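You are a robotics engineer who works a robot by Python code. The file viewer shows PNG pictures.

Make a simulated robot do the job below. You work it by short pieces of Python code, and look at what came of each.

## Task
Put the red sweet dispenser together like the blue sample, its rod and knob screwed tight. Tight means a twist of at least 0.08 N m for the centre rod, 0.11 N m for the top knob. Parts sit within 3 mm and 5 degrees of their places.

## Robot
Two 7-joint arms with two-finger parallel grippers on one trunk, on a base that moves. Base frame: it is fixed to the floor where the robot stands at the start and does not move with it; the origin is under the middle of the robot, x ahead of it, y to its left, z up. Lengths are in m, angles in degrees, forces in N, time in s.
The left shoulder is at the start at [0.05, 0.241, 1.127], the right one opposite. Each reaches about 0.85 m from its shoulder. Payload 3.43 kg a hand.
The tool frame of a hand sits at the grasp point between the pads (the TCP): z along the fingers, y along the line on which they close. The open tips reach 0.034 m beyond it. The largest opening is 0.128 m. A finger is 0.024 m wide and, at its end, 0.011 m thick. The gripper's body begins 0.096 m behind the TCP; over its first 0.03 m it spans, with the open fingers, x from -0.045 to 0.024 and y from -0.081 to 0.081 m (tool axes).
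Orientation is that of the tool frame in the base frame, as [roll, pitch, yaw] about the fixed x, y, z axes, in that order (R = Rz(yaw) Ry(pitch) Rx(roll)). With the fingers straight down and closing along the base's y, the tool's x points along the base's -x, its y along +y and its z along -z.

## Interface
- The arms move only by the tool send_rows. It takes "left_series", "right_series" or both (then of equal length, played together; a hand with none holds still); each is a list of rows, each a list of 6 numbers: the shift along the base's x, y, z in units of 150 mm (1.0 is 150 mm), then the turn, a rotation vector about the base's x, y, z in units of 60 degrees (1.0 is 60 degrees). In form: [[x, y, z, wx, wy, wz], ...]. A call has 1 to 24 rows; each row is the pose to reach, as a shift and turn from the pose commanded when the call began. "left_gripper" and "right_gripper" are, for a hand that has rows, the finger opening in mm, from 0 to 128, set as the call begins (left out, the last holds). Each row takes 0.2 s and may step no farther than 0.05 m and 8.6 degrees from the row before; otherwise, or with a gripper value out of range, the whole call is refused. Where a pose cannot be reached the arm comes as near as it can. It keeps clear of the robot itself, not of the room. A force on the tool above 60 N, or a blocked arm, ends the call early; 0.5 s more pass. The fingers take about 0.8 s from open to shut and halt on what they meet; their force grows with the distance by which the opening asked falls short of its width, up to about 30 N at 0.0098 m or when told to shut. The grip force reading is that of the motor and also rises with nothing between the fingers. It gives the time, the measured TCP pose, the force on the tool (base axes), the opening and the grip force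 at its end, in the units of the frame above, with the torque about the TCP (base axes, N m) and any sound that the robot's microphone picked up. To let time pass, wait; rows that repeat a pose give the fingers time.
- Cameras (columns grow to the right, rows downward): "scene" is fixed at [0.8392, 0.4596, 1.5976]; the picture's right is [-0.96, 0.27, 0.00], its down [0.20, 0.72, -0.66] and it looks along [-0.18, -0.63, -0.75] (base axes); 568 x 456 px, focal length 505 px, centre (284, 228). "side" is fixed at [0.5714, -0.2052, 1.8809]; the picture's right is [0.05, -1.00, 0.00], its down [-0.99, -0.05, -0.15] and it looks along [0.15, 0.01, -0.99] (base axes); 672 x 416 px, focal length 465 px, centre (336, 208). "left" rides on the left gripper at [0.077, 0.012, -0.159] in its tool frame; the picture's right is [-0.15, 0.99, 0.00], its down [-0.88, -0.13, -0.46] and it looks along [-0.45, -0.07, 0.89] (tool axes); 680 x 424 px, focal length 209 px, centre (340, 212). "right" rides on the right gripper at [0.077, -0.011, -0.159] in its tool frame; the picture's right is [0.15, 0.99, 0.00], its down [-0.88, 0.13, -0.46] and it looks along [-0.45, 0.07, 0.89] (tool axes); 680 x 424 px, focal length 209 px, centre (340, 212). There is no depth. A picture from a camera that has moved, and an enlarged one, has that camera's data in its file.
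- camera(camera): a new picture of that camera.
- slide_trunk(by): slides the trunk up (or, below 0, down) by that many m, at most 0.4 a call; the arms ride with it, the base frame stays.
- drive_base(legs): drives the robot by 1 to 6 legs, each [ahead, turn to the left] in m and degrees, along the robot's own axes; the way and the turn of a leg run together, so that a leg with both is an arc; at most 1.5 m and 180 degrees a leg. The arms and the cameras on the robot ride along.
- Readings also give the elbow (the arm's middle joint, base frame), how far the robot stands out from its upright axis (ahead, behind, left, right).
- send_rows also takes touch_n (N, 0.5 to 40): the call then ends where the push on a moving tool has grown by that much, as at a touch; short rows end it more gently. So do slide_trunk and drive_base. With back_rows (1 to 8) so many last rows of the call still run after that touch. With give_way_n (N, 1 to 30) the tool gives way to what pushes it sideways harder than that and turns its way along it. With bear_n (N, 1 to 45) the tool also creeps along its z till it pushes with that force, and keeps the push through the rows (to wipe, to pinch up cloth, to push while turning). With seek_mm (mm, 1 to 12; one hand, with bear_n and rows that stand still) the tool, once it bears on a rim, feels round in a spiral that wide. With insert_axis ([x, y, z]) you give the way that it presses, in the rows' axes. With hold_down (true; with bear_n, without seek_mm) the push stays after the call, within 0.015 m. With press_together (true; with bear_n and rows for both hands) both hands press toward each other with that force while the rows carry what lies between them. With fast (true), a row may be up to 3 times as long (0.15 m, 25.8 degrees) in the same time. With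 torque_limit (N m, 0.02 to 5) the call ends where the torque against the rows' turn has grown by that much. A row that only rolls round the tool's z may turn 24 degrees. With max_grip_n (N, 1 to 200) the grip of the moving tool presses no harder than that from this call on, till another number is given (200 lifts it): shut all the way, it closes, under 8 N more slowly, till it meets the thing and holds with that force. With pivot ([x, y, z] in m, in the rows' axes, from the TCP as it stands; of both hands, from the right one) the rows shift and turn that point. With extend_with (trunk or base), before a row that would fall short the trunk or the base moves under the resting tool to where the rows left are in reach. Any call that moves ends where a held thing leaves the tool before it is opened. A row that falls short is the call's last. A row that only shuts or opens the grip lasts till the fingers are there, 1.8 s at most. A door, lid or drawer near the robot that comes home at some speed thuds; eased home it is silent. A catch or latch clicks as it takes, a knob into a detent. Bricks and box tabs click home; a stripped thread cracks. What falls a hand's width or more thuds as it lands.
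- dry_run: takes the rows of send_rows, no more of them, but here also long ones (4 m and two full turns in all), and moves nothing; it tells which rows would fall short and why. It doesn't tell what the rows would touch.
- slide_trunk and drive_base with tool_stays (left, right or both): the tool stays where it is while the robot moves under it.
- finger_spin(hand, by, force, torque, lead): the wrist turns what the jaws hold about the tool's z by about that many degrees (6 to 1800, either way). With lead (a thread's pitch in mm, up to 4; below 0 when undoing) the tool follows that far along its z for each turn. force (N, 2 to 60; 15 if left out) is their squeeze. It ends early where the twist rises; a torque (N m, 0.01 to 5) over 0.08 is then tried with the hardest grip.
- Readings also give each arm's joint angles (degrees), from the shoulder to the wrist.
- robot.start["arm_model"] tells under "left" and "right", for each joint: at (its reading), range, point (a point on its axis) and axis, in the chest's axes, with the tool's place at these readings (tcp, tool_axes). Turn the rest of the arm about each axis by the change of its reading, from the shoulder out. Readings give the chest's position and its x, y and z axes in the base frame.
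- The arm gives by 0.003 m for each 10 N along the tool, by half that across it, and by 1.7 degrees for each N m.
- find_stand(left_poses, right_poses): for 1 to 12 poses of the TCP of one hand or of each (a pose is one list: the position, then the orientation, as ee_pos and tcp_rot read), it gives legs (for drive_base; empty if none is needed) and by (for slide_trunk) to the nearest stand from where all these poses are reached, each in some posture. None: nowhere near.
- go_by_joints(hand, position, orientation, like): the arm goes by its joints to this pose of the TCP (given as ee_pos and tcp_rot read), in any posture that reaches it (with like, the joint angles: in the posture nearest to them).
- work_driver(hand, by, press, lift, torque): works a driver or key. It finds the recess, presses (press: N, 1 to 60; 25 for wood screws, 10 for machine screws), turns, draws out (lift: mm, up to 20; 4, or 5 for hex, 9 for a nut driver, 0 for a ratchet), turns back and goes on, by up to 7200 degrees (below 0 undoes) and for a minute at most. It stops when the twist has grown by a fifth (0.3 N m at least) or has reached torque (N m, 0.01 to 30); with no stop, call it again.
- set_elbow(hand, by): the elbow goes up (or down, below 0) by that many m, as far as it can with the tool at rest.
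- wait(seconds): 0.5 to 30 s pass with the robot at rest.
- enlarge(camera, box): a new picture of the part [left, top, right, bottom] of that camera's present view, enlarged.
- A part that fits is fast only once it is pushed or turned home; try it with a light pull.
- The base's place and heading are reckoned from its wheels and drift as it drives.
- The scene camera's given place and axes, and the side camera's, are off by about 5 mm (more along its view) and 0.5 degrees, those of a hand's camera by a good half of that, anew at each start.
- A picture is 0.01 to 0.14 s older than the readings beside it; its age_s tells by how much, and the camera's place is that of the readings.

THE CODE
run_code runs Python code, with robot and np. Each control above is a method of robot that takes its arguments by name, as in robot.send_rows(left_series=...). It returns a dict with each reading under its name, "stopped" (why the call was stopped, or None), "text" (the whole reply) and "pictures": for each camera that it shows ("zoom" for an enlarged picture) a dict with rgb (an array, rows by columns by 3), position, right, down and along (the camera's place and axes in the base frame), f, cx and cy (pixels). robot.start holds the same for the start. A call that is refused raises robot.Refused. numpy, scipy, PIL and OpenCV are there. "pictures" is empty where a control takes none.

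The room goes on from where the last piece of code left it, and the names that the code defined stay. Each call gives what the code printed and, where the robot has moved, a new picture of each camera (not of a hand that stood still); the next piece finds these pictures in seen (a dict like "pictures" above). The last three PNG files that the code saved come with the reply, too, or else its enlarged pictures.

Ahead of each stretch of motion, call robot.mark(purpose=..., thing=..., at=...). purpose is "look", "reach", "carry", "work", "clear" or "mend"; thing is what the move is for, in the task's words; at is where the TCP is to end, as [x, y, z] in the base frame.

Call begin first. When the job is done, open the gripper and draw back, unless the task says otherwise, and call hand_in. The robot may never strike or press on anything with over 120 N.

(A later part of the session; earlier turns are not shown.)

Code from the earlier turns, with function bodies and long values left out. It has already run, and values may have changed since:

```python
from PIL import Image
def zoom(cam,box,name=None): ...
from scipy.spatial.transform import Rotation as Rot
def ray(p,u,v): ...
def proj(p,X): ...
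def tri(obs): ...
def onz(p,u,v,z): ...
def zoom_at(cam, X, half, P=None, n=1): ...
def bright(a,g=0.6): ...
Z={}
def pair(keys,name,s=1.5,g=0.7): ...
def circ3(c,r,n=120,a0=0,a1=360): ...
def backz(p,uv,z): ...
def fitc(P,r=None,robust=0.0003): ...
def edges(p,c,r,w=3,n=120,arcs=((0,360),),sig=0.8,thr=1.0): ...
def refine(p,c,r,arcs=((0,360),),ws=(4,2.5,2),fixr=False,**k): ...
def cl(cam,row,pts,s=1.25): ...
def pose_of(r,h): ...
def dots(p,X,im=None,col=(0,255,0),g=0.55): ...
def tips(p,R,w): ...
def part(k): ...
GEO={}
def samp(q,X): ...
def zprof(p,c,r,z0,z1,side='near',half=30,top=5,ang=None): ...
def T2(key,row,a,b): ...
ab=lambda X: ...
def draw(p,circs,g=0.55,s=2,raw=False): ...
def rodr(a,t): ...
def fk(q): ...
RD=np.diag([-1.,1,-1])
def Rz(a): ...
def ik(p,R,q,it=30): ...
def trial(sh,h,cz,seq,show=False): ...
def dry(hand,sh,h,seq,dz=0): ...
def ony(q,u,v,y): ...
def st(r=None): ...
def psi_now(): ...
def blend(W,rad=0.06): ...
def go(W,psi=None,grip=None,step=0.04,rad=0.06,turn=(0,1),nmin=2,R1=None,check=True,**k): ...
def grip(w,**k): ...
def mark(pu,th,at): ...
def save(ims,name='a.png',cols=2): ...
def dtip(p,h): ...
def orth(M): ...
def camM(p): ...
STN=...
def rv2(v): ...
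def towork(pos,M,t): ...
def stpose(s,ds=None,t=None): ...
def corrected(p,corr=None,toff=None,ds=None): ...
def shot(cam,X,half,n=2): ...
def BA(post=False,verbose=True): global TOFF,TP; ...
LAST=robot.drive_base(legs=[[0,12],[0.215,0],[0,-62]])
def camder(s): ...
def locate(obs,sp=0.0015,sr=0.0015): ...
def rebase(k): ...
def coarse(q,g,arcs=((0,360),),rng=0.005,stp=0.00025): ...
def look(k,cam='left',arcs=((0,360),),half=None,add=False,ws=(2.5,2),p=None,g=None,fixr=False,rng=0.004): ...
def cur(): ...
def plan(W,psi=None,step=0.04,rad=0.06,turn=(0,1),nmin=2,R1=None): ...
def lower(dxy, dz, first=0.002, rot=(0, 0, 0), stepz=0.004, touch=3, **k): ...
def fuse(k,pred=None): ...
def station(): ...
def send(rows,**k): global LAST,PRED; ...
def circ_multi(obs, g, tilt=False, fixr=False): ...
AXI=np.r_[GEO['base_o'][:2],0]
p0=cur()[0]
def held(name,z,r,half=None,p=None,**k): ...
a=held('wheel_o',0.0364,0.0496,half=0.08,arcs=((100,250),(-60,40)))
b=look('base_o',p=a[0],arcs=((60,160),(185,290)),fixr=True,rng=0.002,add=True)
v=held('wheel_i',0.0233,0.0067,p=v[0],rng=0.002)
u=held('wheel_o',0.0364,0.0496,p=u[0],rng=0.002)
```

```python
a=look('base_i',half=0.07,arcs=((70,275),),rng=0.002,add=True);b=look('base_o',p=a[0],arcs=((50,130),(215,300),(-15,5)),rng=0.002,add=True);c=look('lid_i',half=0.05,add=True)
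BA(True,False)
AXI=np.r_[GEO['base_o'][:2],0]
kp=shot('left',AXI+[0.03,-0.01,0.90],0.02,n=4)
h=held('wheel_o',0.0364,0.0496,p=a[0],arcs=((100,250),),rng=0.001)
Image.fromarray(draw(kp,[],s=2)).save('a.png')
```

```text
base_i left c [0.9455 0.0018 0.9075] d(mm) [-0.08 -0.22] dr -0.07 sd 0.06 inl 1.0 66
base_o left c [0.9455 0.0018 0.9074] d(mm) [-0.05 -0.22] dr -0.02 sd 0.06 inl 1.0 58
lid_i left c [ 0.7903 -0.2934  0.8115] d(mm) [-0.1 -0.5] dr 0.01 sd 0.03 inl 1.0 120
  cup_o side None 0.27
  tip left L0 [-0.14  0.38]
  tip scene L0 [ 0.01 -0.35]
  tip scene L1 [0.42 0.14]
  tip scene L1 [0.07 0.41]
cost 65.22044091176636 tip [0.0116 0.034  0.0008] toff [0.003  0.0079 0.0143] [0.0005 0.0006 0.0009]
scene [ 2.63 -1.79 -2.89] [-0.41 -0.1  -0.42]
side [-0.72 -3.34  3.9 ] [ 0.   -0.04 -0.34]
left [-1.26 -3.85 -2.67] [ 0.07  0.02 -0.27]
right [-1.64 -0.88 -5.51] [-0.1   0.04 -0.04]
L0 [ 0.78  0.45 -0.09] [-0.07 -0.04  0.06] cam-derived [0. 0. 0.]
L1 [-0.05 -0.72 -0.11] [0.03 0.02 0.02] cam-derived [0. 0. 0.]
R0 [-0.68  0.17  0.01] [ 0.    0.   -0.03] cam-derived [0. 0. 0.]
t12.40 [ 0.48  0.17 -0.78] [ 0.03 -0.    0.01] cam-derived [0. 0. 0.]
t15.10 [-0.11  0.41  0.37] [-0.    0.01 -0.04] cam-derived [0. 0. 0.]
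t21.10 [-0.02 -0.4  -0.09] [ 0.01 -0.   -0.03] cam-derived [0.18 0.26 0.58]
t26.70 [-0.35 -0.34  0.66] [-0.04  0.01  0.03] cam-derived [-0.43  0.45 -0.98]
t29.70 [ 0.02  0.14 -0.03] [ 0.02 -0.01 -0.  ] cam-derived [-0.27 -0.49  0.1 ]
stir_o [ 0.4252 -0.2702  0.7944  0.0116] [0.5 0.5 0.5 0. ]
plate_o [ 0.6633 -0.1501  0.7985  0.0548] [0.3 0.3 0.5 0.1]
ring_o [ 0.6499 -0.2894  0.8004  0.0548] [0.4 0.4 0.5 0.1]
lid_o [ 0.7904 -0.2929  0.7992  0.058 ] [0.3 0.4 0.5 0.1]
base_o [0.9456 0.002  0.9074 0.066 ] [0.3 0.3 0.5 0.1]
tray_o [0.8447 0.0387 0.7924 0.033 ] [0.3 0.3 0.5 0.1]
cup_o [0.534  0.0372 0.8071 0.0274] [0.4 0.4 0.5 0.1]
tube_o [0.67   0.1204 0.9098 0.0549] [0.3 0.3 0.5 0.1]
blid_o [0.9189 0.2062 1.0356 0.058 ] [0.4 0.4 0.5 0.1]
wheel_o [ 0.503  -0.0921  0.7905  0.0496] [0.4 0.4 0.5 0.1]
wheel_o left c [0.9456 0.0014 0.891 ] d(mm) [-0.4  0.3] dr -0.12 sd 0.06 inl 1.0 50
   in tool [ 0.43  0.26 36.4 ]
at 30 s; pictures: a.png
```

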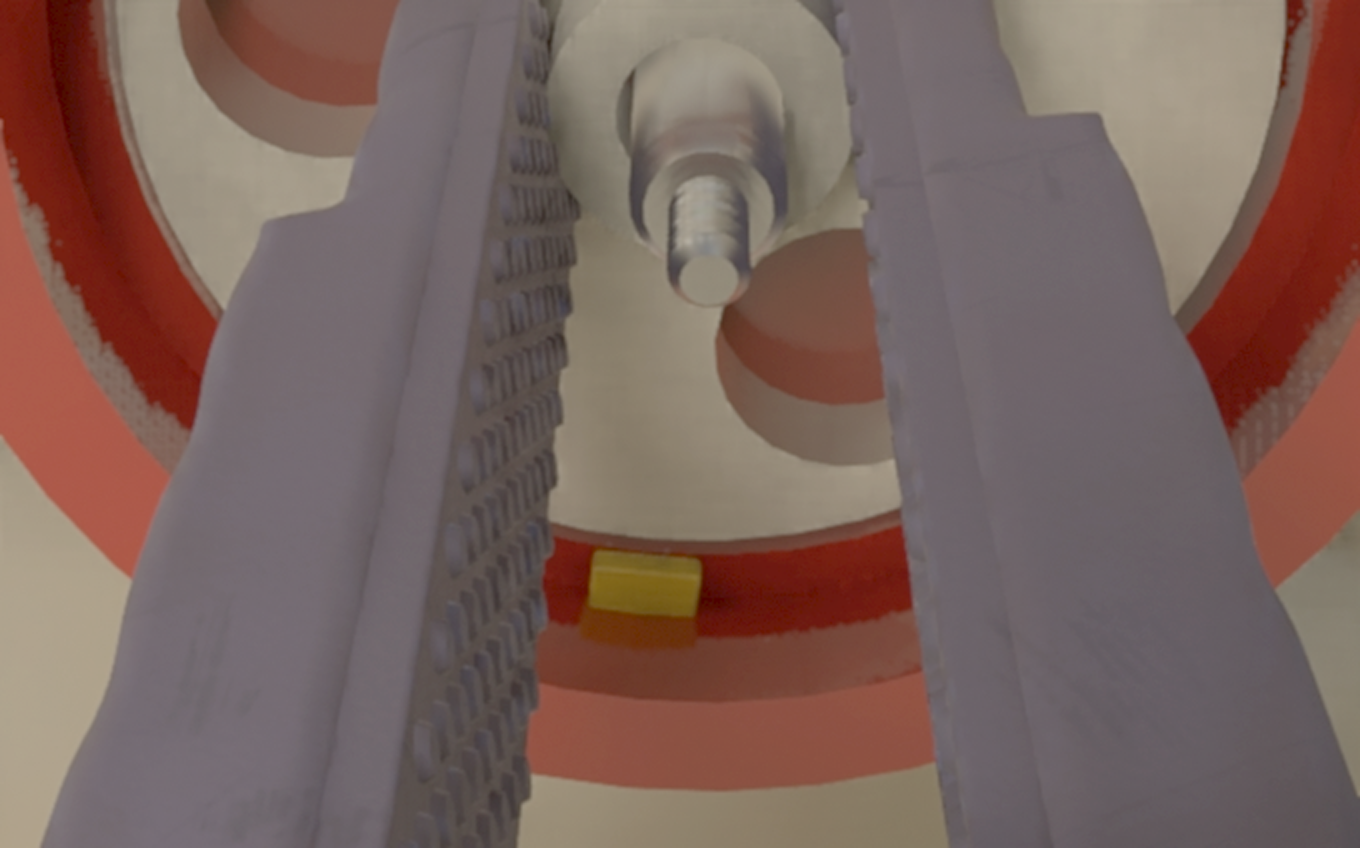

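```python
q=corrected(kp);az=lambda v:np.degrees(np.arctan2(v[1],v[0]))
K=[onz(q,u/2,v/2,0.8943)-AXI for u,v in((591,567),(702,574),(588,607),(696,616))];print([ (round(az(k),2),round(np.hypot(*k[:2]),4)) for k in K]);KEY=az(np.mean(K,0));print('key',KEY,'front',az(GEO['tray_o'][:3]-AXI)-180)
print('stud',tri([(q,708/2,279/2),(corrected(Z['key','scene']),*cl('scene',0,[(452,188)])[0])]),'shoulder',onz(q,708/2,210/2,0.921))
N=[T2('plate',0,(288,426),(999,172))[0],T2('plate',0,(333,432),(980,206))[0]];NOTCH=az(np.mean(N,0)-GEO['plate_o'][:3]);print('notch',NOTCH,az(GEO['plate_o']-GEO['plate_h']))
p0=cur()[0]
mark('clear','dosing wheel',p0+[0,0,0.06])
grip(54)
pl=np.r_[GEO['plate_o'][:2],GEO['plate_o'][2]+0.002+0.034]
mark('reach','notched cover plate',pl)
go([p0+[0,0,0.085],pl+[0,0.02,0.13],pl],psi=70,turn=(0.1,0.9),rad=0.05)
a=look('plate_ci',half=0.06,add=True);b=look('ring_o',half=0.07,add=True,rng=0.002)
locate([('plate_ci',a[0],a[2]),('ring_o',b[0],b[2])]);tp_,tR_=cur();print('collar in tool',tR_.T@(GEO['plate_ci'][:3]-tp_))
save([draw(a[0],[GEO['plate_ci']],s=1),draw(b[0],[GEO['ring_o']],s=1)])
```

```text
[(np.float64(-25.87), np.float64(0.0516)), (np.float64(-14.31), np.float64(0.0512)), (np.float64(-25.27), np.float64(0.0561)), (np.float64(-14.84), np.float64(0.056))]
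key -20.08293093521952 front -20.004948068508213
stud (array([0.9453, 0.002 , 0.9326]), [np.float64(6.970937461786611e-06), np.float64(6.970937462061019e-06)]) shoulder [0.9457 0.0019 0.921 ]
notch 64.64424644290959 64.50272277484369
t 30.4 pos [0.9476 0.0014 0.9282] psi,tiltY,tiltX [-5.7   0.13 -0.29] F [0.4, 0.1, 0.0] M [0.02, 0.0, -0.03] w 0.0537 gf 0.0 stop None
   q [95.1, 61.5, -91.2, 60.8, -89.2, 93.9, -137.2] elbow [0.7365, 0.214, 1.1422] chest [0.2133, 0.0462, 1.128]
    {'left_mean force': [-0.63, 0.56, -0.09], 'right_mean force': [0.32, -0.07, 0.01], "left joints allow a turn about the tool's z of": [30.0, -310.0]}
t 33.8 pos [ 0.6626 -0.1499  0.8338] psi,tiltY,tiltX [69.6   0.25  0.2 ] F [-0.3, 0.8, -0.2] M [-0.01, -0.01, -0.01] w 0.0537 gf 0.1 stop None
   q [87.2, 47.4, -96.9, 106.0, -94.0, 82.1, -2.3] elbow [0.7378, 0.1378, 1.1134] chest [0.2133, 0.0462, 1.1276]
    {"left joints allow a turn about the tool's z of": [170.0, -170.0]}
plate_ci left c [ 0.6647 -0.1493  0.8069] d(mm) [1.44 0.78] dr 0.02 sd 0.06 inl 0.98 115
ring_o left c [ 0.6514 -0.2888  0.8004] d(mm) [1.52 0.66] dr 0.03 sd 0.12 inl 1.0 73
station t33.80 [-1.41 -0.72 -0.15] [ 0.01  0.01 -0.02] cost 1.8 sd [0.14 0.13 0.31] true [ 0.6613 -0.1507  0.8338]
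collar in tool [-0.0013 -0.0018  0.0269]
at 34 s; pictures: scene, left, side, a.png
```

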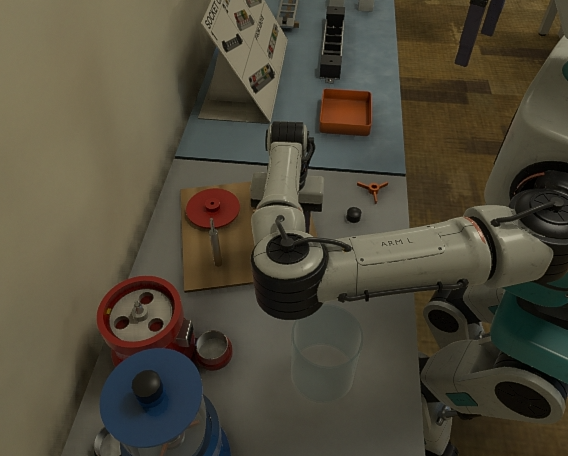

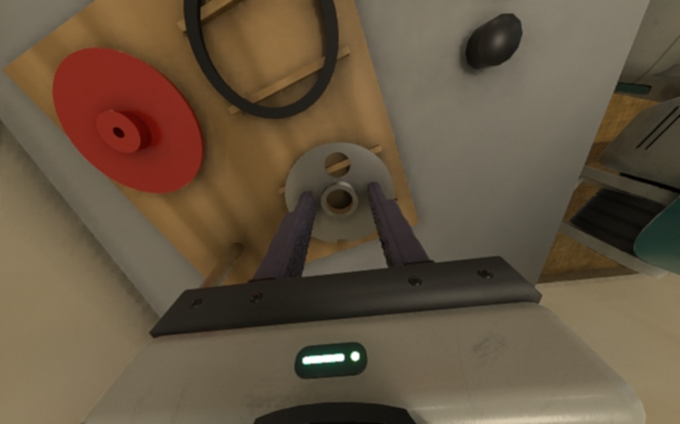

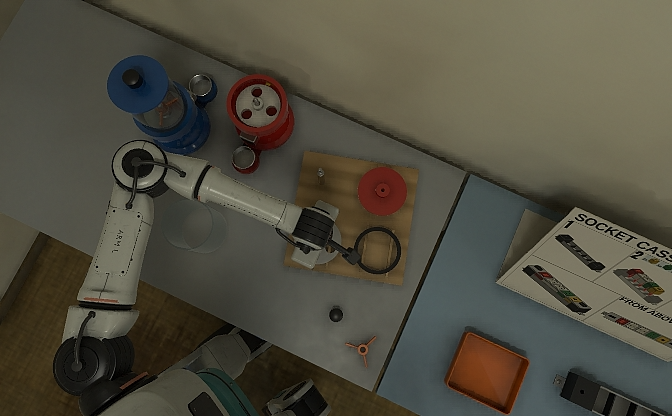

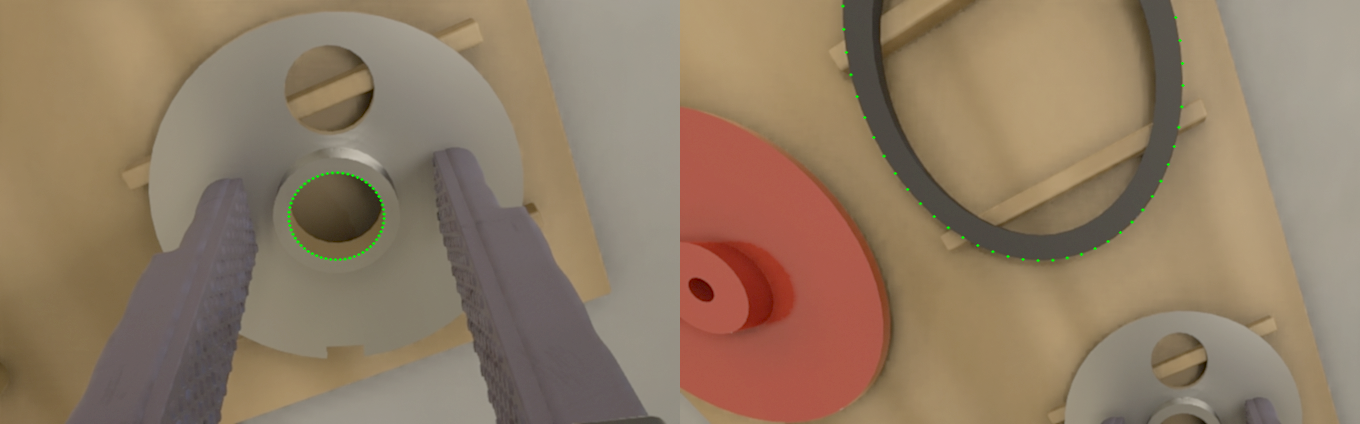

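```python
def close_at(X,w=0,n=7,**k):
    d=(np.array(X)-cur()[0])/0.15
    return send([list(map(float,d))+[0,0,0]]*n,left_gripper=w,**k)
def eul(R):return Rot.from_matrix(R@RD.T).as_euler('zyx',degrees=True)
close_at(np.r_[GEO['plate_o'][:2],0.8338],max_grip_n=25)
assert 0.032<LAST['left_grip_width']<0.037 and LAST['left_grip_force']>15
a=held('plate_ci',0.0269,0.0136,half=0.06,rng=0.002);b=look('plate_h',p=a[0],rng=0.003)
nz=az(a[1]-b[1]);ps=eul(cur()[1])[0];print('notch az',nz,'psi',ps);psi_pl=ps+KEY-nz
mark('carry','notched cover plate',AXI+[0,0,0.930])
p0=cur()[0]
go([p0+[0,0.01,0.15],AXI+[0,0,1.01],AXI+[0,0,0.9505]],psi=psi_pl,rad=0.08,turn=(0.12,0.92))
a=held('plate_ci',0.0269,0.0136,half=0.07,rng=0.002);b=look('base_o',p=a[0],arcs=((60,130),(195,280)),rng=0.003,fixr=True);c=look('lid_i',half=0.05)
locate([('base_o',b[0],b[2]),('lid_i',c[0],c[2])])
a=held('plate_ci',0.0269,0.0136,p=a[0],rng=0.002);tp_,tR_=cur()
hh=look('hole',p=a[0],g=np.r_[a[1][:3]+Rz(KEY)@[-0.0342,0,-0.0085],0.0124]);print('notch az',az(a[1]-hh[1]),eul(tR_))
u=held('plate_o',0.0353,0.0548,half=0.07,cam='scene',rng=0.001,arcs=((60,260),));v=held('plate_o',0.0353,0.0548,half=0.07,cam='side',rng=0.001,arcs=((100,300),))
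save([draw(x[0],[x[1]],s=1) for x in (hh,b,u,v)])
```

```text
t 35.3 pos [ 0.6643 -0.1497  0.8336] psi,tiltY,tiltX [69.6   0.25  0.2 ] F [-0.4, -0.6, 0.8] M [-0.01, 0.02, 0.01] w 0.0351 gf 23.5 stop None
   q [87.2, 47.6, -96.9, 105.8, -94.0, 82.0, -2.7] elbow [0.7397, 0.1385, 1.1109] chest [0.2133, 0.0462, 1.1276]
    {'left_mean force': [0.12, -0.22, 0.15], 'right_mean force': [0.04, -0.01, -0.08], "left joints allow a turn about the tool's z of": [170.0, -170.0]}
plate_ci left c [ 0.6635 -0.1497  0.8068] d(mm) [-0.05  0.27] dr -0.05 sd 0.06 inl 0.99 114
   in tool [-0.23  0.14 26.9 ]
plate_h left c [ 0.6488 -0.1805  0.7985] d(mm) [0.16 0.25] dr -0.06 sd 0.09 inl 0.91 96
notch az 64.55864975877118 psi 69.6232422988634
t 39.0 pos [0.9468 0.0034 0.9509] psi,tiltY,tiltX [-14.8    0.32  -0.02] F [-0.3, 0.1, -0.6] M [-0.02, -0.01, 0.02] w 0.0351 gf 23.0 stop None
   q [97.7, 61.1, -90.4, 60.2, -89.7, 97.5, -146.7] elbow [0.7359, 0.2093, 1.1499] chest [0.212, 0.0459, 1.1267]
    {"left joints allow a turn about the tool's z of": [20.0, -310.0]}
plate_ci left c [0.9462 0.0029 0.9237] d(mm) [0.26 0.12] dr -0.08 sd 0.11 inl 0.97 112
   in tool [-0.22  0.18 26.9 ]
base_o left c [0.9456 0.0022 0.9074] d(mm) [0.06 0.22] dr 0.0 sd 0.14 inl 0.98 49
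lid_i left c [ 0.7909 -0.2923  0.8115] d(mm) [0.52 0.6 ] dr -0.01 sd 0.03 inl 1.0 120
station t39.00 [-0.03 -0.17  0.54] [ 0.01  0.02 -0.06] cost 0.9 sd [0.19 0.12 0.3 ] true [0.9461 0.0026 0.9512]
plate_ci left c [0.9462 0.0027 0.9243] d(mm) [0.26 0.12] dr -0.08 sd 0.11 inl 0.97 112
   in tool [-0.21  0.19 26.9 ]
hole left c [0.9138 0.0144 0.9158] d(mm) [-0.29 -0.04] dr -0.44 sd 0.1 inl 0.9 106
notch az -19.85830456000911 [-14.8473   0.3521  -0.0662]
plate_o scene c [0.9465 0.0026 0.9159] d(mm) [0.6  0.02] dr 0.37 sd 0.08 inl 1.0 64
   in tool [-0.57  0.17 35.3 ]
plate_o side c [0.9463 0.0026 0.9159] d(mm) [0.39 0.04] dr 0.07 sd 0.12 inl 1.0 63
   in tool [-0.36  0.14 35.3 ]
at 39 s; pictures: scene, left, side, a.png
```

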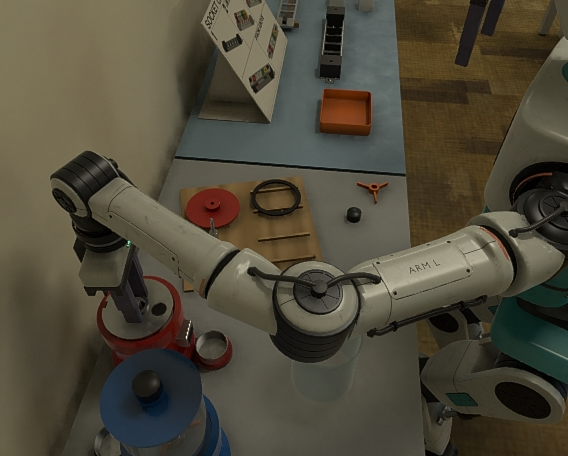

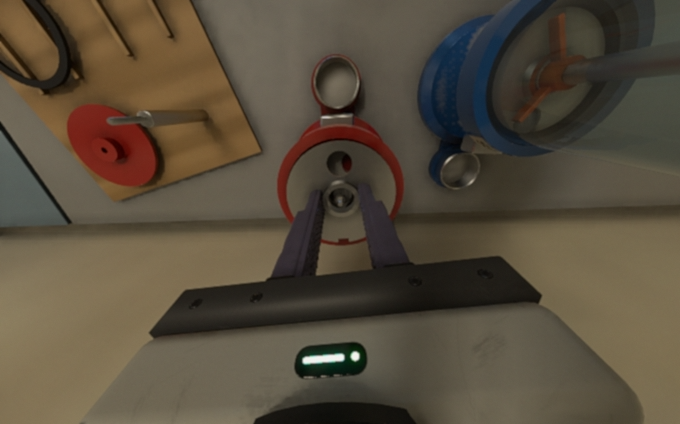

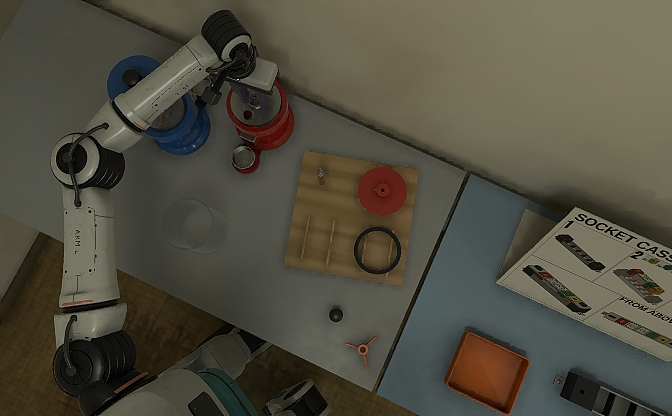

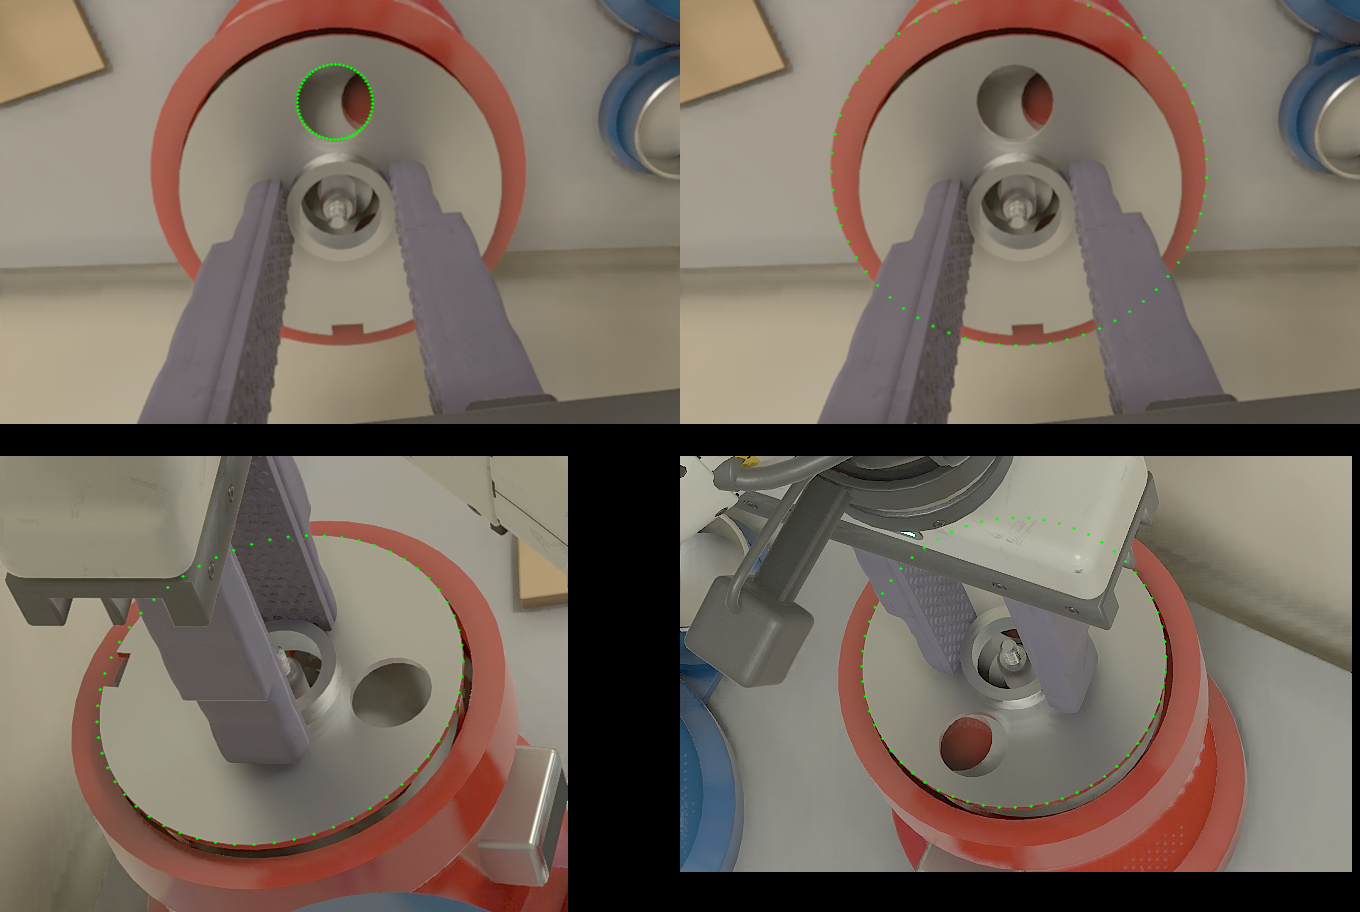

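```python
r=lower([-0.0006,-0.0008],0.0232,stepz=0.004,touch=4,rot=(0,-0.15,-0.2))
kp=shot('left',AXI+[0.02,-0.007,0.90],0.035,n=3)
b=look('base_i',half=0.07,arcs=((60,265),),rng=0.002,fixr=True);c=look('lid_i',half=0.05)
locate([('base_i',b[0],b[2]),('lid_i',c[0],c[2])]);a=held('plate_ci',0.0269,0.0136,p=b[0],rng=0.001)
save([draw(kp,[],s=1),draw(a[0],[a[1]],s=1)])
```

```text
t 41.3 pos [0.9462 0.0035 0.9295] psi,tiltY,tiltX [-14.9   -0.26  -0.17] F [-0.5, -0.5, 0.1] M [0.07, -0.08, -0.05] w 0.0351 gf 23.6 stop stopped in row 7 (left hand): the force on the tool changed by as much as was asked; the commanded pose now lies on the row's line, as far along as the tool got
   q [95.3, 62.0, -90.6, 61.9, -89.8, 94.5, -145.9] elbow [0.7354, 0.2164, 1.1439] chest [0.2119, 0.0459, 1.1267]
    {"left joints allow a turn about the tool's z of": [20.0, -310.0], 'stopped in row 7 (left hand)': "the force on the tool changed by as much as was asked; the commanded pose now lies on the row's line, as far along as the tool got"}
   cam-derived [0.9461 0.0031 0.9298] [-14.86  -0.23  -0.19]
base_i left c [0.9459 0.0027 0.9075] d(mm) [0.36 0.75] dr 0.0 sd 0.09 inl 0.99 67
lid_i left c [ 0.791  -0.2922  0.8115] d(mm) [0.55 0.69] dr 0.0 sd 0.03 inl 1.0 120
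station t41.30 [-0.39 -0.72  0.21] [ 0.02 -0.   -0.03] cost 0.8 sd [0.13 0.12 0.38] true [0.9458 0.0024 0.93  ]
plate_ci left c [0.9464 0.0023 0.9031] d(mm) [0.54 0.05] dr -0.15 sd 0.17 inl 0.86 82
   in tool [-0.51  0.19 26.9 ]
at 41 s; pictures: scene, left, side, a.png
```

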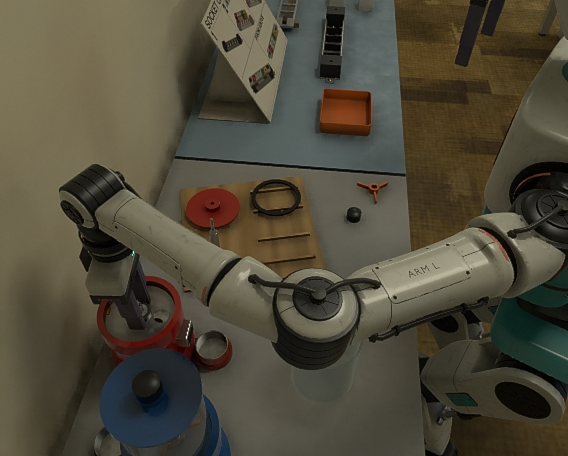

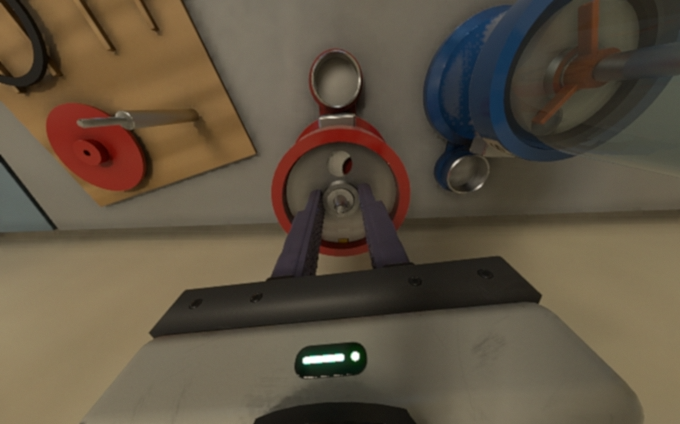

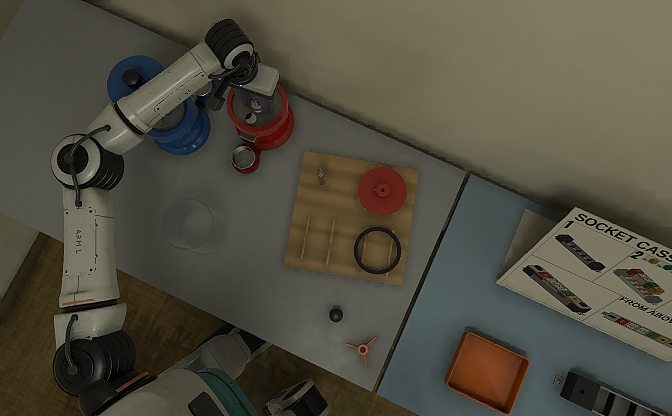

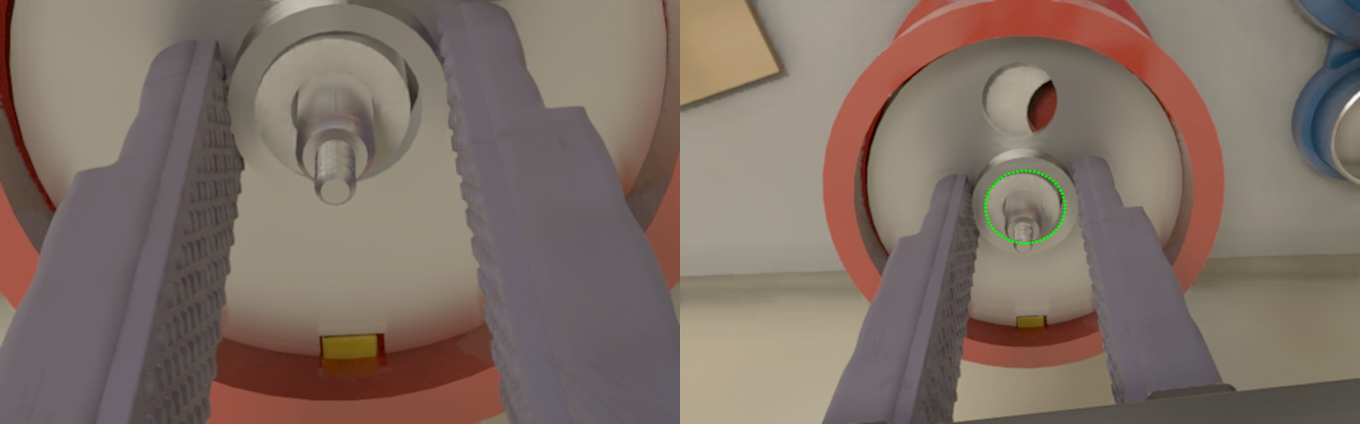

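```python
q=corrected(STN[station()]['cp'])
Wl=[onz(q,u,v,0.7795) for u,v in((100,231),(250,226),(450,221),(640,215))];print('wall line',[ab(w) for w in Wl],'axis',ab(AXI))
p0=cur()[0]
mark('clear','notched cover plate',p0+[0,0,0.06])
grip(50)
rg=np.r_[GEO['ring_o'][:2],GEO['ring_o'][2]-0.0055+0.034]
mark('reach','seal ring',rg)
go([p0+[0,0,0.085],rg+[0,0,0.165],rg],psi=78,turn=(0.1,0.9),rad=0.06)
a=look('ring_o',half=0.07,rng=0.003,arcs=((190,330),(60,95)));c=look('lid_i',half=0.05)
locate([('ring_o',a[0],a[2]),('lid_i',c[0],c[2])]);tp_,tR_=cur();print('ring in tool',tR_.T@(GEO['ring_o'][:3]-tp_),eul(tR_))
u=look('collar','scene',g=np.r_[AXI[:2],0.903,0.018],half=0.07,rng=0.001);v=look('collar','side',g=np.r_[AXI[:2],0.903,0.018],half=0.07,rng=0.001)
circ_multi([(u[0],u[2]),(v[0],v[2])],u[1],True)
g=np.r_[AXI+Rz(KEY)@[-0.0342,0,0.8945],0.0124];u2=look('hole',p=u[0],g=g,rng=0.001);v2=look('hole',p=v[0],g=g,rng=0.001);circ_multi([(u2[0],u2[2]),(v2[0],v2[2])],g)
save([draw(x[0],[x[1]],s=1) for x in (a,u,v)])
```

```text
wall line [array([ 0.983, -0.058]), array([0.975, 0.208]), array([0.967, 0.552]), array([0.958, 0.868])] axis [0.872 0.366]
t 42.0 pos [0.9462 0.0035 0.9295] psi,tiltY,tiltX [-14.9   -0.29  -0.08] F [-0.2, 0.3, -0.1] M [-0.05, -0.01, -0.01] w 0.0503 gf 0.0 stop None
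   q [95.3, 62.0, -90.6, 61.9, -89.8, 94.5, -145.9] elbow [0.7354, 0.2164, 1.1439] chest [0.212, 0.0459, 1.1267]
    {'left_mean force': [0.04, 0.15, -0.05], 'right_mean force': [0.06, 0.23, 0.03], "left joints allow a turn about the tool's z of": [20.0, -310.0]}
t 46.2 pos [ 0.6498 -0.2897  0.8298] psi,tiltY,tiltX [77.5  -0.27 -0.16] F [0.6, -0.7, 0.3] M [0.03, -0.03, 0.0] w 0.0503 gf 0.1 stop None
   q [86.4, 21.7, -95.7, 74.6, -91.7, 82.3, -0.1] elbow [0.6928, 0.0066, 1.1056] chest [0.212, 0.0459, 1.1271]
    {"left joints allow a turn about the tool's z of": [170.0, -170.0]}
ring_o left c [ 0.6495 -0.2894  0.8004] d(mm) [-0.34  0.  ] dr 0.05 sd 0.19 inl 0.91 51
lid_i left c [ 0.79   -0.2926  0.8115] d(mm) [-0.39  0.32] dr -0.01 sd 0.03 inl 1.0 120
station t46.20 [ 0.43  0.01 -0.07] [-0.01  0.   -0.09] cost 3.4 sd [0.18 0.12 0.26] true [ 0.6501 -0.2897  0.8292]
ring in tool [-0.0003  0.0005  0.0288] [77.4644 -0.2629 -0.1734]
collar scene c [0.9462 0.0023 0.903 ] d(mm) [0.69 0.33] dr -0.0 sd 0.06 inl 0.96 107
collar side c [0.9463 0.0023 0.903 ] d(mm) [0.7  0.35] dr -0.0 sd 0.06 inl 0.96 115
  circle [0.9462 0.0023 0.903  0.018 ] tilt [0.11 0.07] rms 0.06
hole scene c [0.9142 0.014  0.8945] d(mm) [0.82 0.25] dr -0.04 sd 0.07 inl 0.97 115
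hole side c [0.9147 0.0142 0.8945] d(mm) [1.3  0.49] dr -0.39 sd 0.25 inl 0.93 99
  circle [0.9143 0.0141 0.8948 0.0123] tilt [0. 0.] rms 0.29
at 46 s; pictures: scene, left, side, a.png
```

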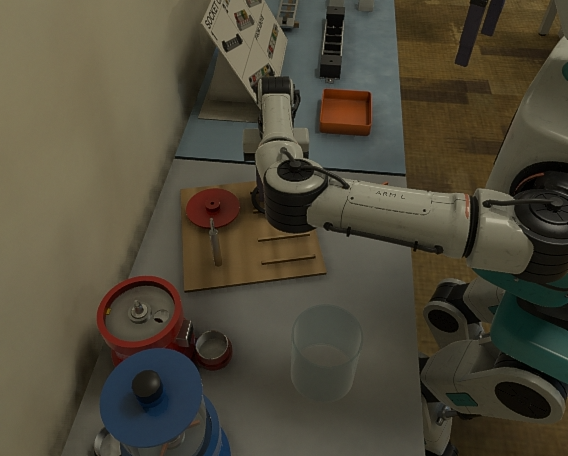

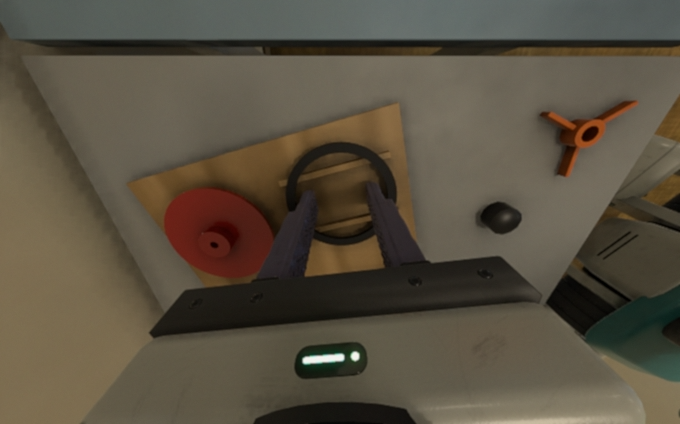

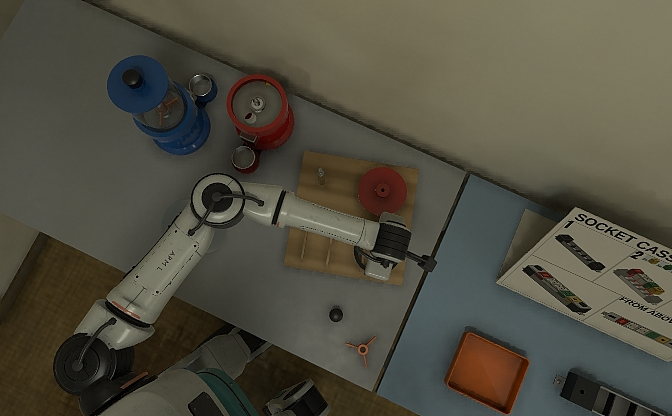

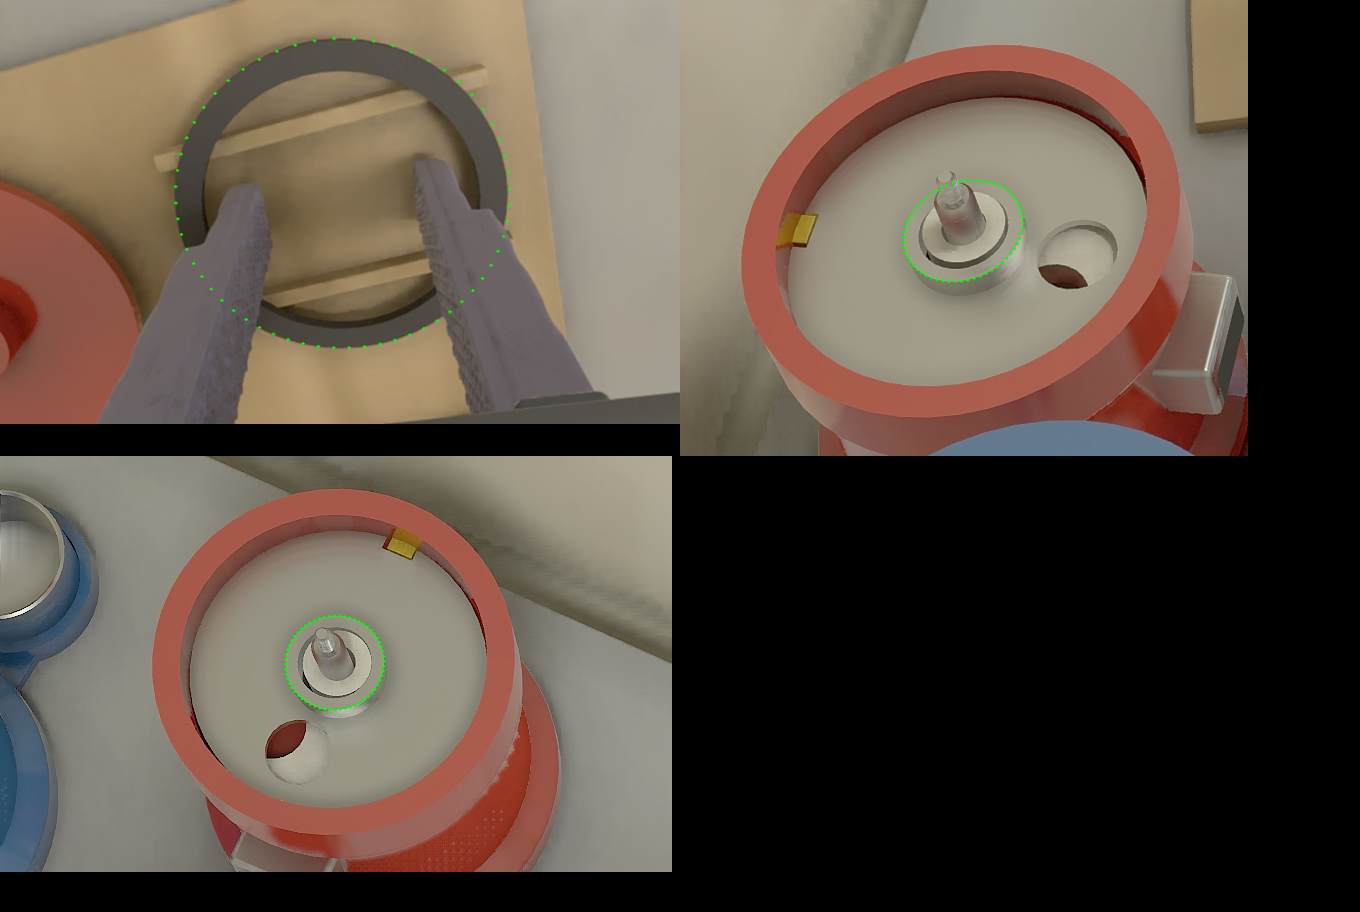

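```python
r=grip(73);print(r['text'][:900])
a=look('ring_o',half=0.06,rng=0.003,arcs=((190,330),(60,95)))
Image.fromarray(draw(a[0],[a[1]],s=2)).save('a.png')
```

```text
t 51.4 pos [ 0.6498 -0.2897  0.8297] psi,tiltY,tiltX [78.   -0.39 -0.08] F [-0.5, -0.7, 0.1] M [-0.01, -0.01, -0.03] w 0.0684 gf 0.1 stop None
   q [86.4, 21.7, -95.7, 74.6, -91.7, 82.3, 0.4] elbow [0.6946, 0.0079, 1.1048] chest [0.212, 0.0459, 1.1271]
    {'left_mean force': [-0.05, -0.09, -0.12], 'right_mean force': [-0.05, 0.04, -0.04], "left joints allow a turn about the tool's z of": [170.0, -170.0]}
clock: 51.4
left_ee_pos: [0.6498, -0.2897, 0.8297]
left_tcp_rot: [-179.6, 0.0, -102.0]
left_force: [-0.5, -0.7, 0.1]
left_mean force: [-0.05, -0.09, -0.12]
left_moment: [-0.01, -0.01, -0.03]
left_grip_width: 0.0684
left_grip_force: 0.1
left_joint angles: [86.4, 21.7, -95.7, 74.6, -91.7, 82.3, 0.4]
left_elbow: [0.6946, 0.0079, 1.1048]
right_ee_pos: [0.2362, -0.3254, 1.1111]
right_tcp_rot: [-179.9, 0.0, 130.8]
right_force: [0.1, 0.3, 0.1]
right_mean force: [-0.05, 0.04, -0.04]
right_moment: [-0.01, 0.01, 0.0]
right_grip_width: 0.1282
right_grip_force: 0.0
right_joint angles: [-10.3, 133.2, 44.6, 122.2, -39.6, 87.7, -127.2]
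right_elbow: [-0.0659, -0.3294, 1.3409]
left joints allow a turn about the tool's z of: [170.0, -170.0]
trunk travel left (down, up): [-0.297, 0.104]
robot x, y, heading: [0.2174, 0.0441, -49.2]
stands out: [0.606, 0.28, 0.403, 0.529]
chest position: [0.212, 0.0459, 1.12
ring_o left c [ 0.6499 -0.2887  0.8004] d(mm) [0.02 0.69] dr 0.19 sd 0.15 inl 0.89 48
at 51 s; pictures: scene, left, side, a.png
```

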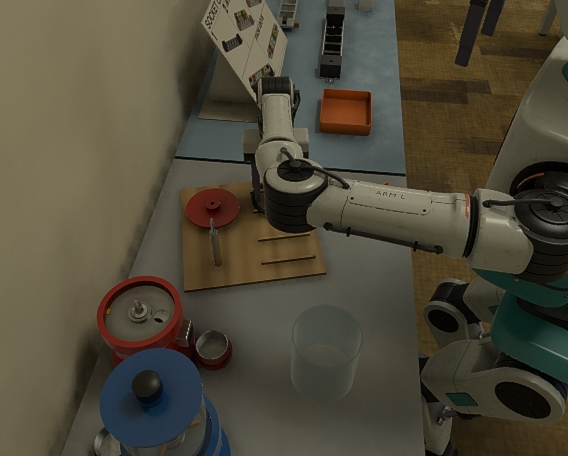

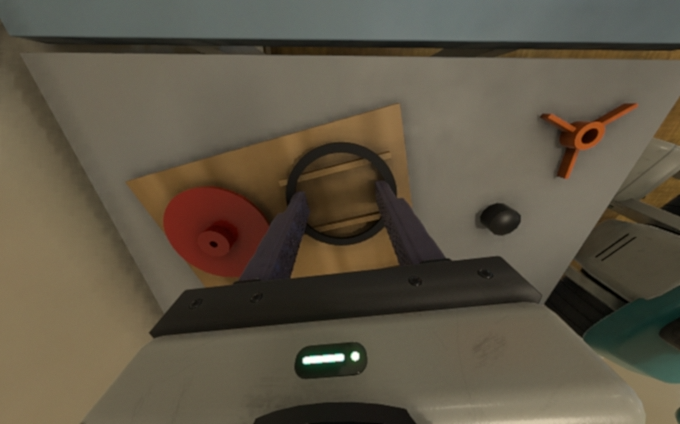

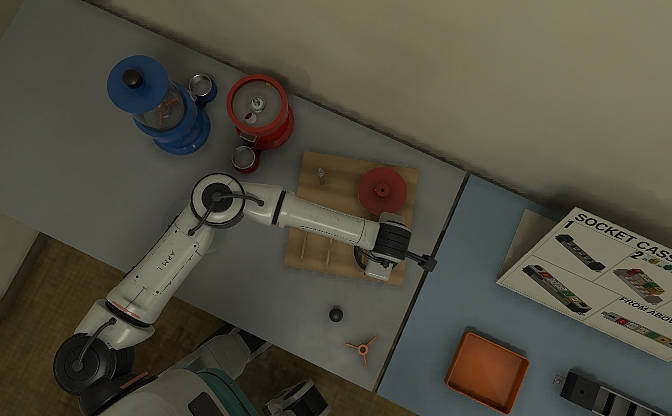

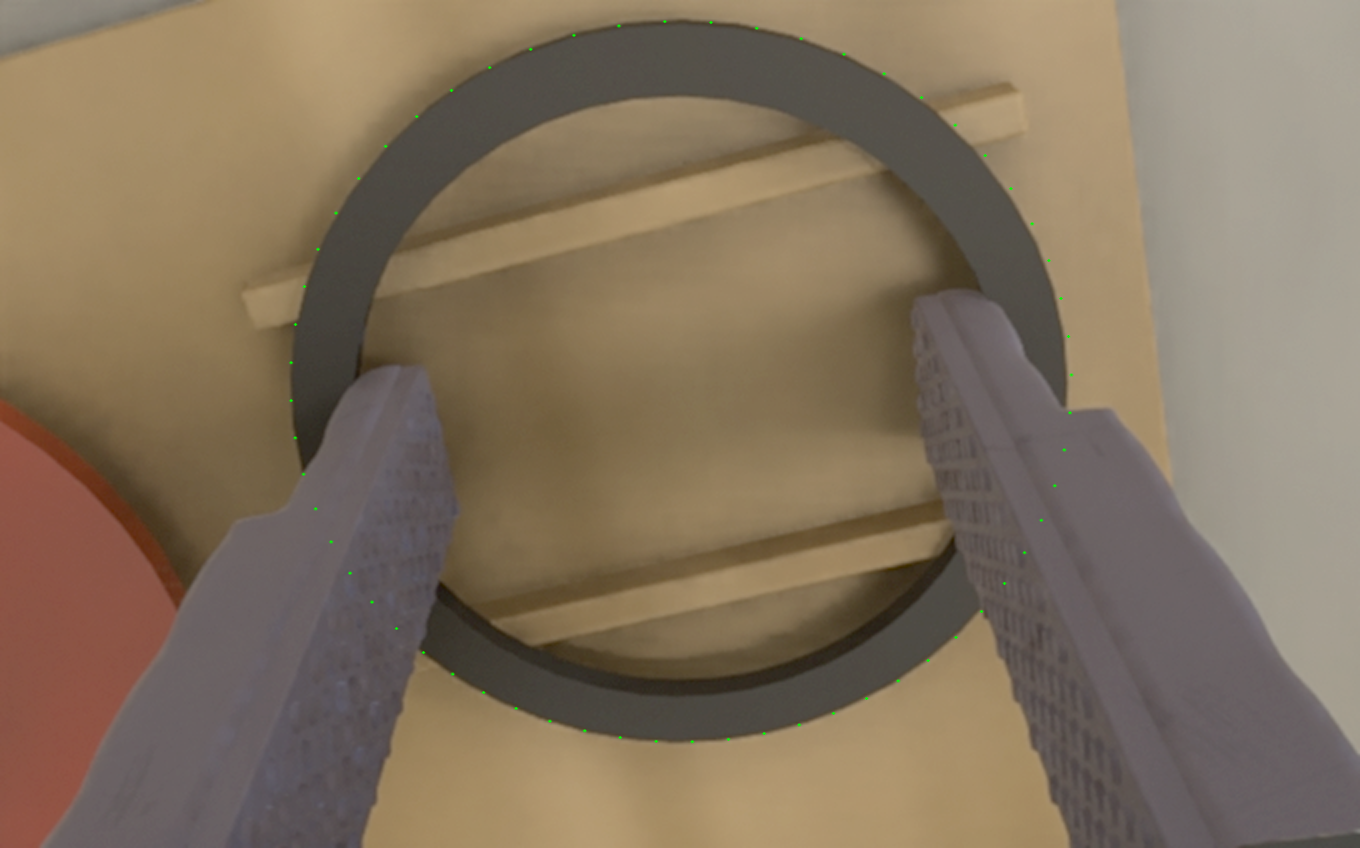

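```python
mark('carry','seal ring',AXI+[0,0,0.929])
p0=cur()[0]
go([p0+[0,0,0.02]],nmin=3)
a=held('ring_o',0.0288,0.0548,half=0.06,rng=0.002,arcs=((190,330),(60,95)))
Image.fromarray(draw(a[0],[a[1]],s=1)).save('a.png')
```

```text
t 52.3 pos [ 0.6489 -0.2892  0.8484] psi,tiltY,tiltX [78.   -0.39 -0.08] F [-0.7, 1.5, -0.7] M [-0.01, 0.03, 0.02] w 0.0684 gf 0.1 stop None
   q [88.1, 22.1, -94.8, 75.4, -90.7, 84.1, 0.6] elbow [0.6969, 0.0045, 1.1147] chest [0.212, 0.046, 1.1271]
    {"left joints allow a turn about the tool's z of": [170.0, -170.0]}
ring_o left c [ 0.6494 -0.2889  0.8202] d(mm) [-0.37  0.45] dr 0.12 sd 0.15 inl 0.94 49
   in tool [-0.36  0.46 28.8 ]
at 52 s; pictures: scene, left, side, a.png
```

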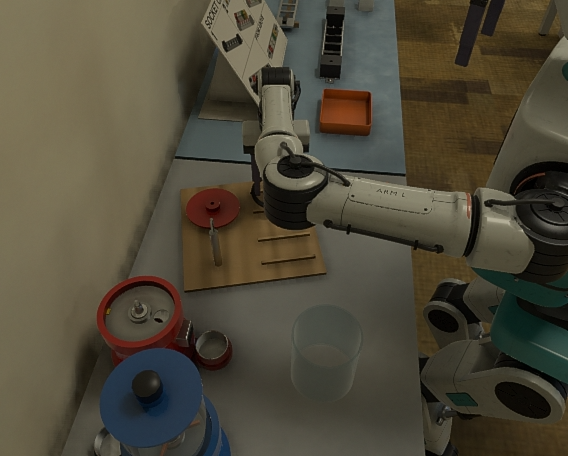

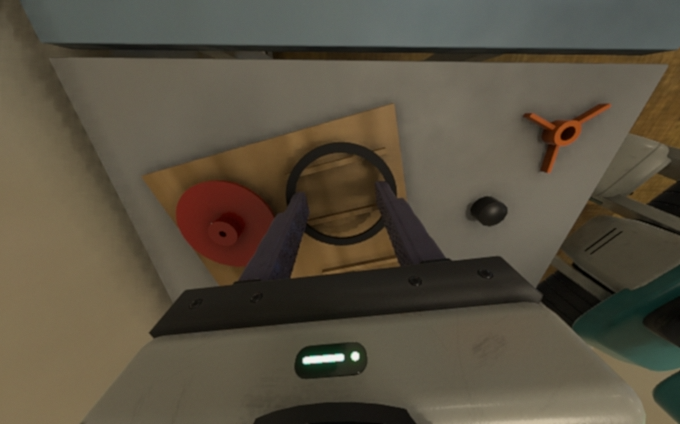

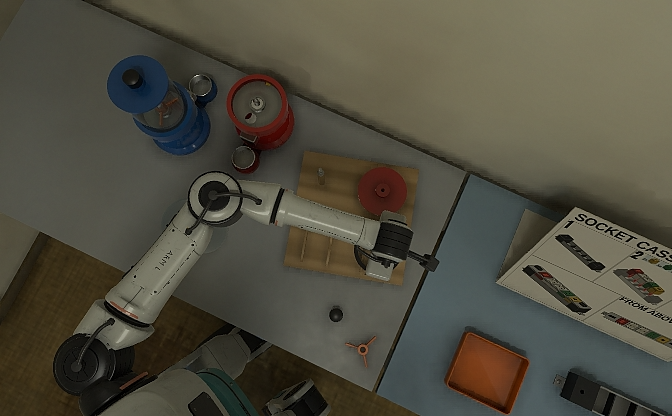

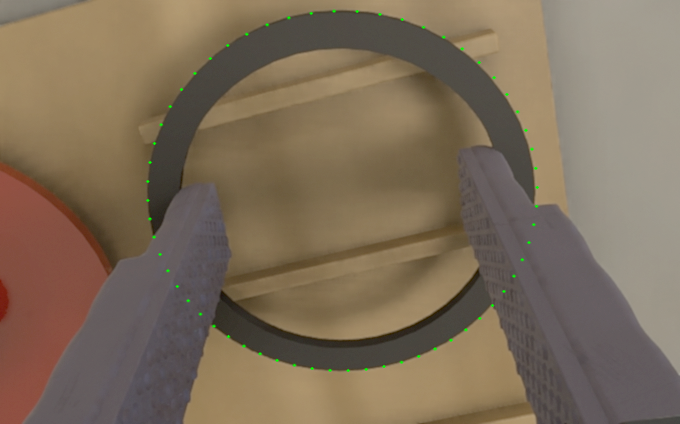

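```python
p0=cur()[0]
go([np.r_[p0[:2],1.0],AXI+[0,0,1.01],AXI+[-0.0003,-0.0004,0.9475]],psi=0,rad=0.08,turn=(0.1,0.92))
def hover_fix(arcs=((75,140),(200,290)),half=0.07):
    b=look('base_o',half=half,arcs=arcs,rng=0.003,fixr=True);c=look('lid_i',half=0.05)
    locate([('base_o',b[0],b[2]),('lid_i',c[0],c[2])]);print(eul(cur()[1]));return b
b=hover_fix()
a=held('ring_i',0.0288,0.0457,p=b[0],rng=0.001,arcs=((115,245),),fixr=True)
u=held('ring_i',0.0288,0.0457,half=0.07,cam='scene',rng=0.0015,arcs=((115,190),(20,60)),fixr=True);v=held('ring_i',0.0288,0.0457,half=0.07,cam='side',rng=0.0015,arcs=((130,250),),fixr=True)
save([draw(x[0],[x[1]],s=1) for x in (a,b,u,v)])
```

```text
t 56.1 pos [0.9468 0.004  0.9469] psi,tiltY,tiltX [-0.3  0.1  0.4] F [-1.2, -0.5, -0.7] M [0.02, -0.01, 0.02] w 0.0684 gf 0.1 stop None
   q [96.0, 61.0, -88.2, 60.3, -91.2, 98.0, -131.9] elbow [0.7369, 0.2118, 1.1453] chest [0.2121, 0.046, 1.1268]
    {"left joints allow a turn about the tool's z of": [40.0, -300.0]}
base_o left c [0.9452 0.0016 0.9074] d(mm) [-0.39 -0.41] dr 0.0 sd 0.15 inl 0.93 42
lid_i left c [ 0.7901 -0.2928  0.8115] d(mm) [-0.27  0.11] dr 0.01 sd 0.02 inl 1.0 120
station t56.10 [0.44 0.46 0.75] [ 0.02 -0.01 -0.01] cost 0.5 sd [0.19 0.12 0.35] true [0.9463 0.0029 0.9478]
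[-0.2708  0.1062  0.4049]
ring_i left c [0.9467 0.0032 0.919 ] d(mm) [0.42 0.07] dr 0.0 sd 0.11 inl 0.9 37
   in tool [-0.42  0.08 28.8 ]
ring_i scene c [0.9471 0.0033 0.919 ] d(mm) [0.77 0.16] dr 0.0 sd 0.16 inl 0.97 37
   in tool [-0.77  0.16 28.8 ]
ring_i side c [0.9468 0.0028 0.919 ] d(mm) [ 0.5  -0.31] dr 0.0 sd 0.13 inl 1.0 39
   in tool [-0.5 -0.3 28.8]
at 56 s; pictures: scene, left, side, a.png
```

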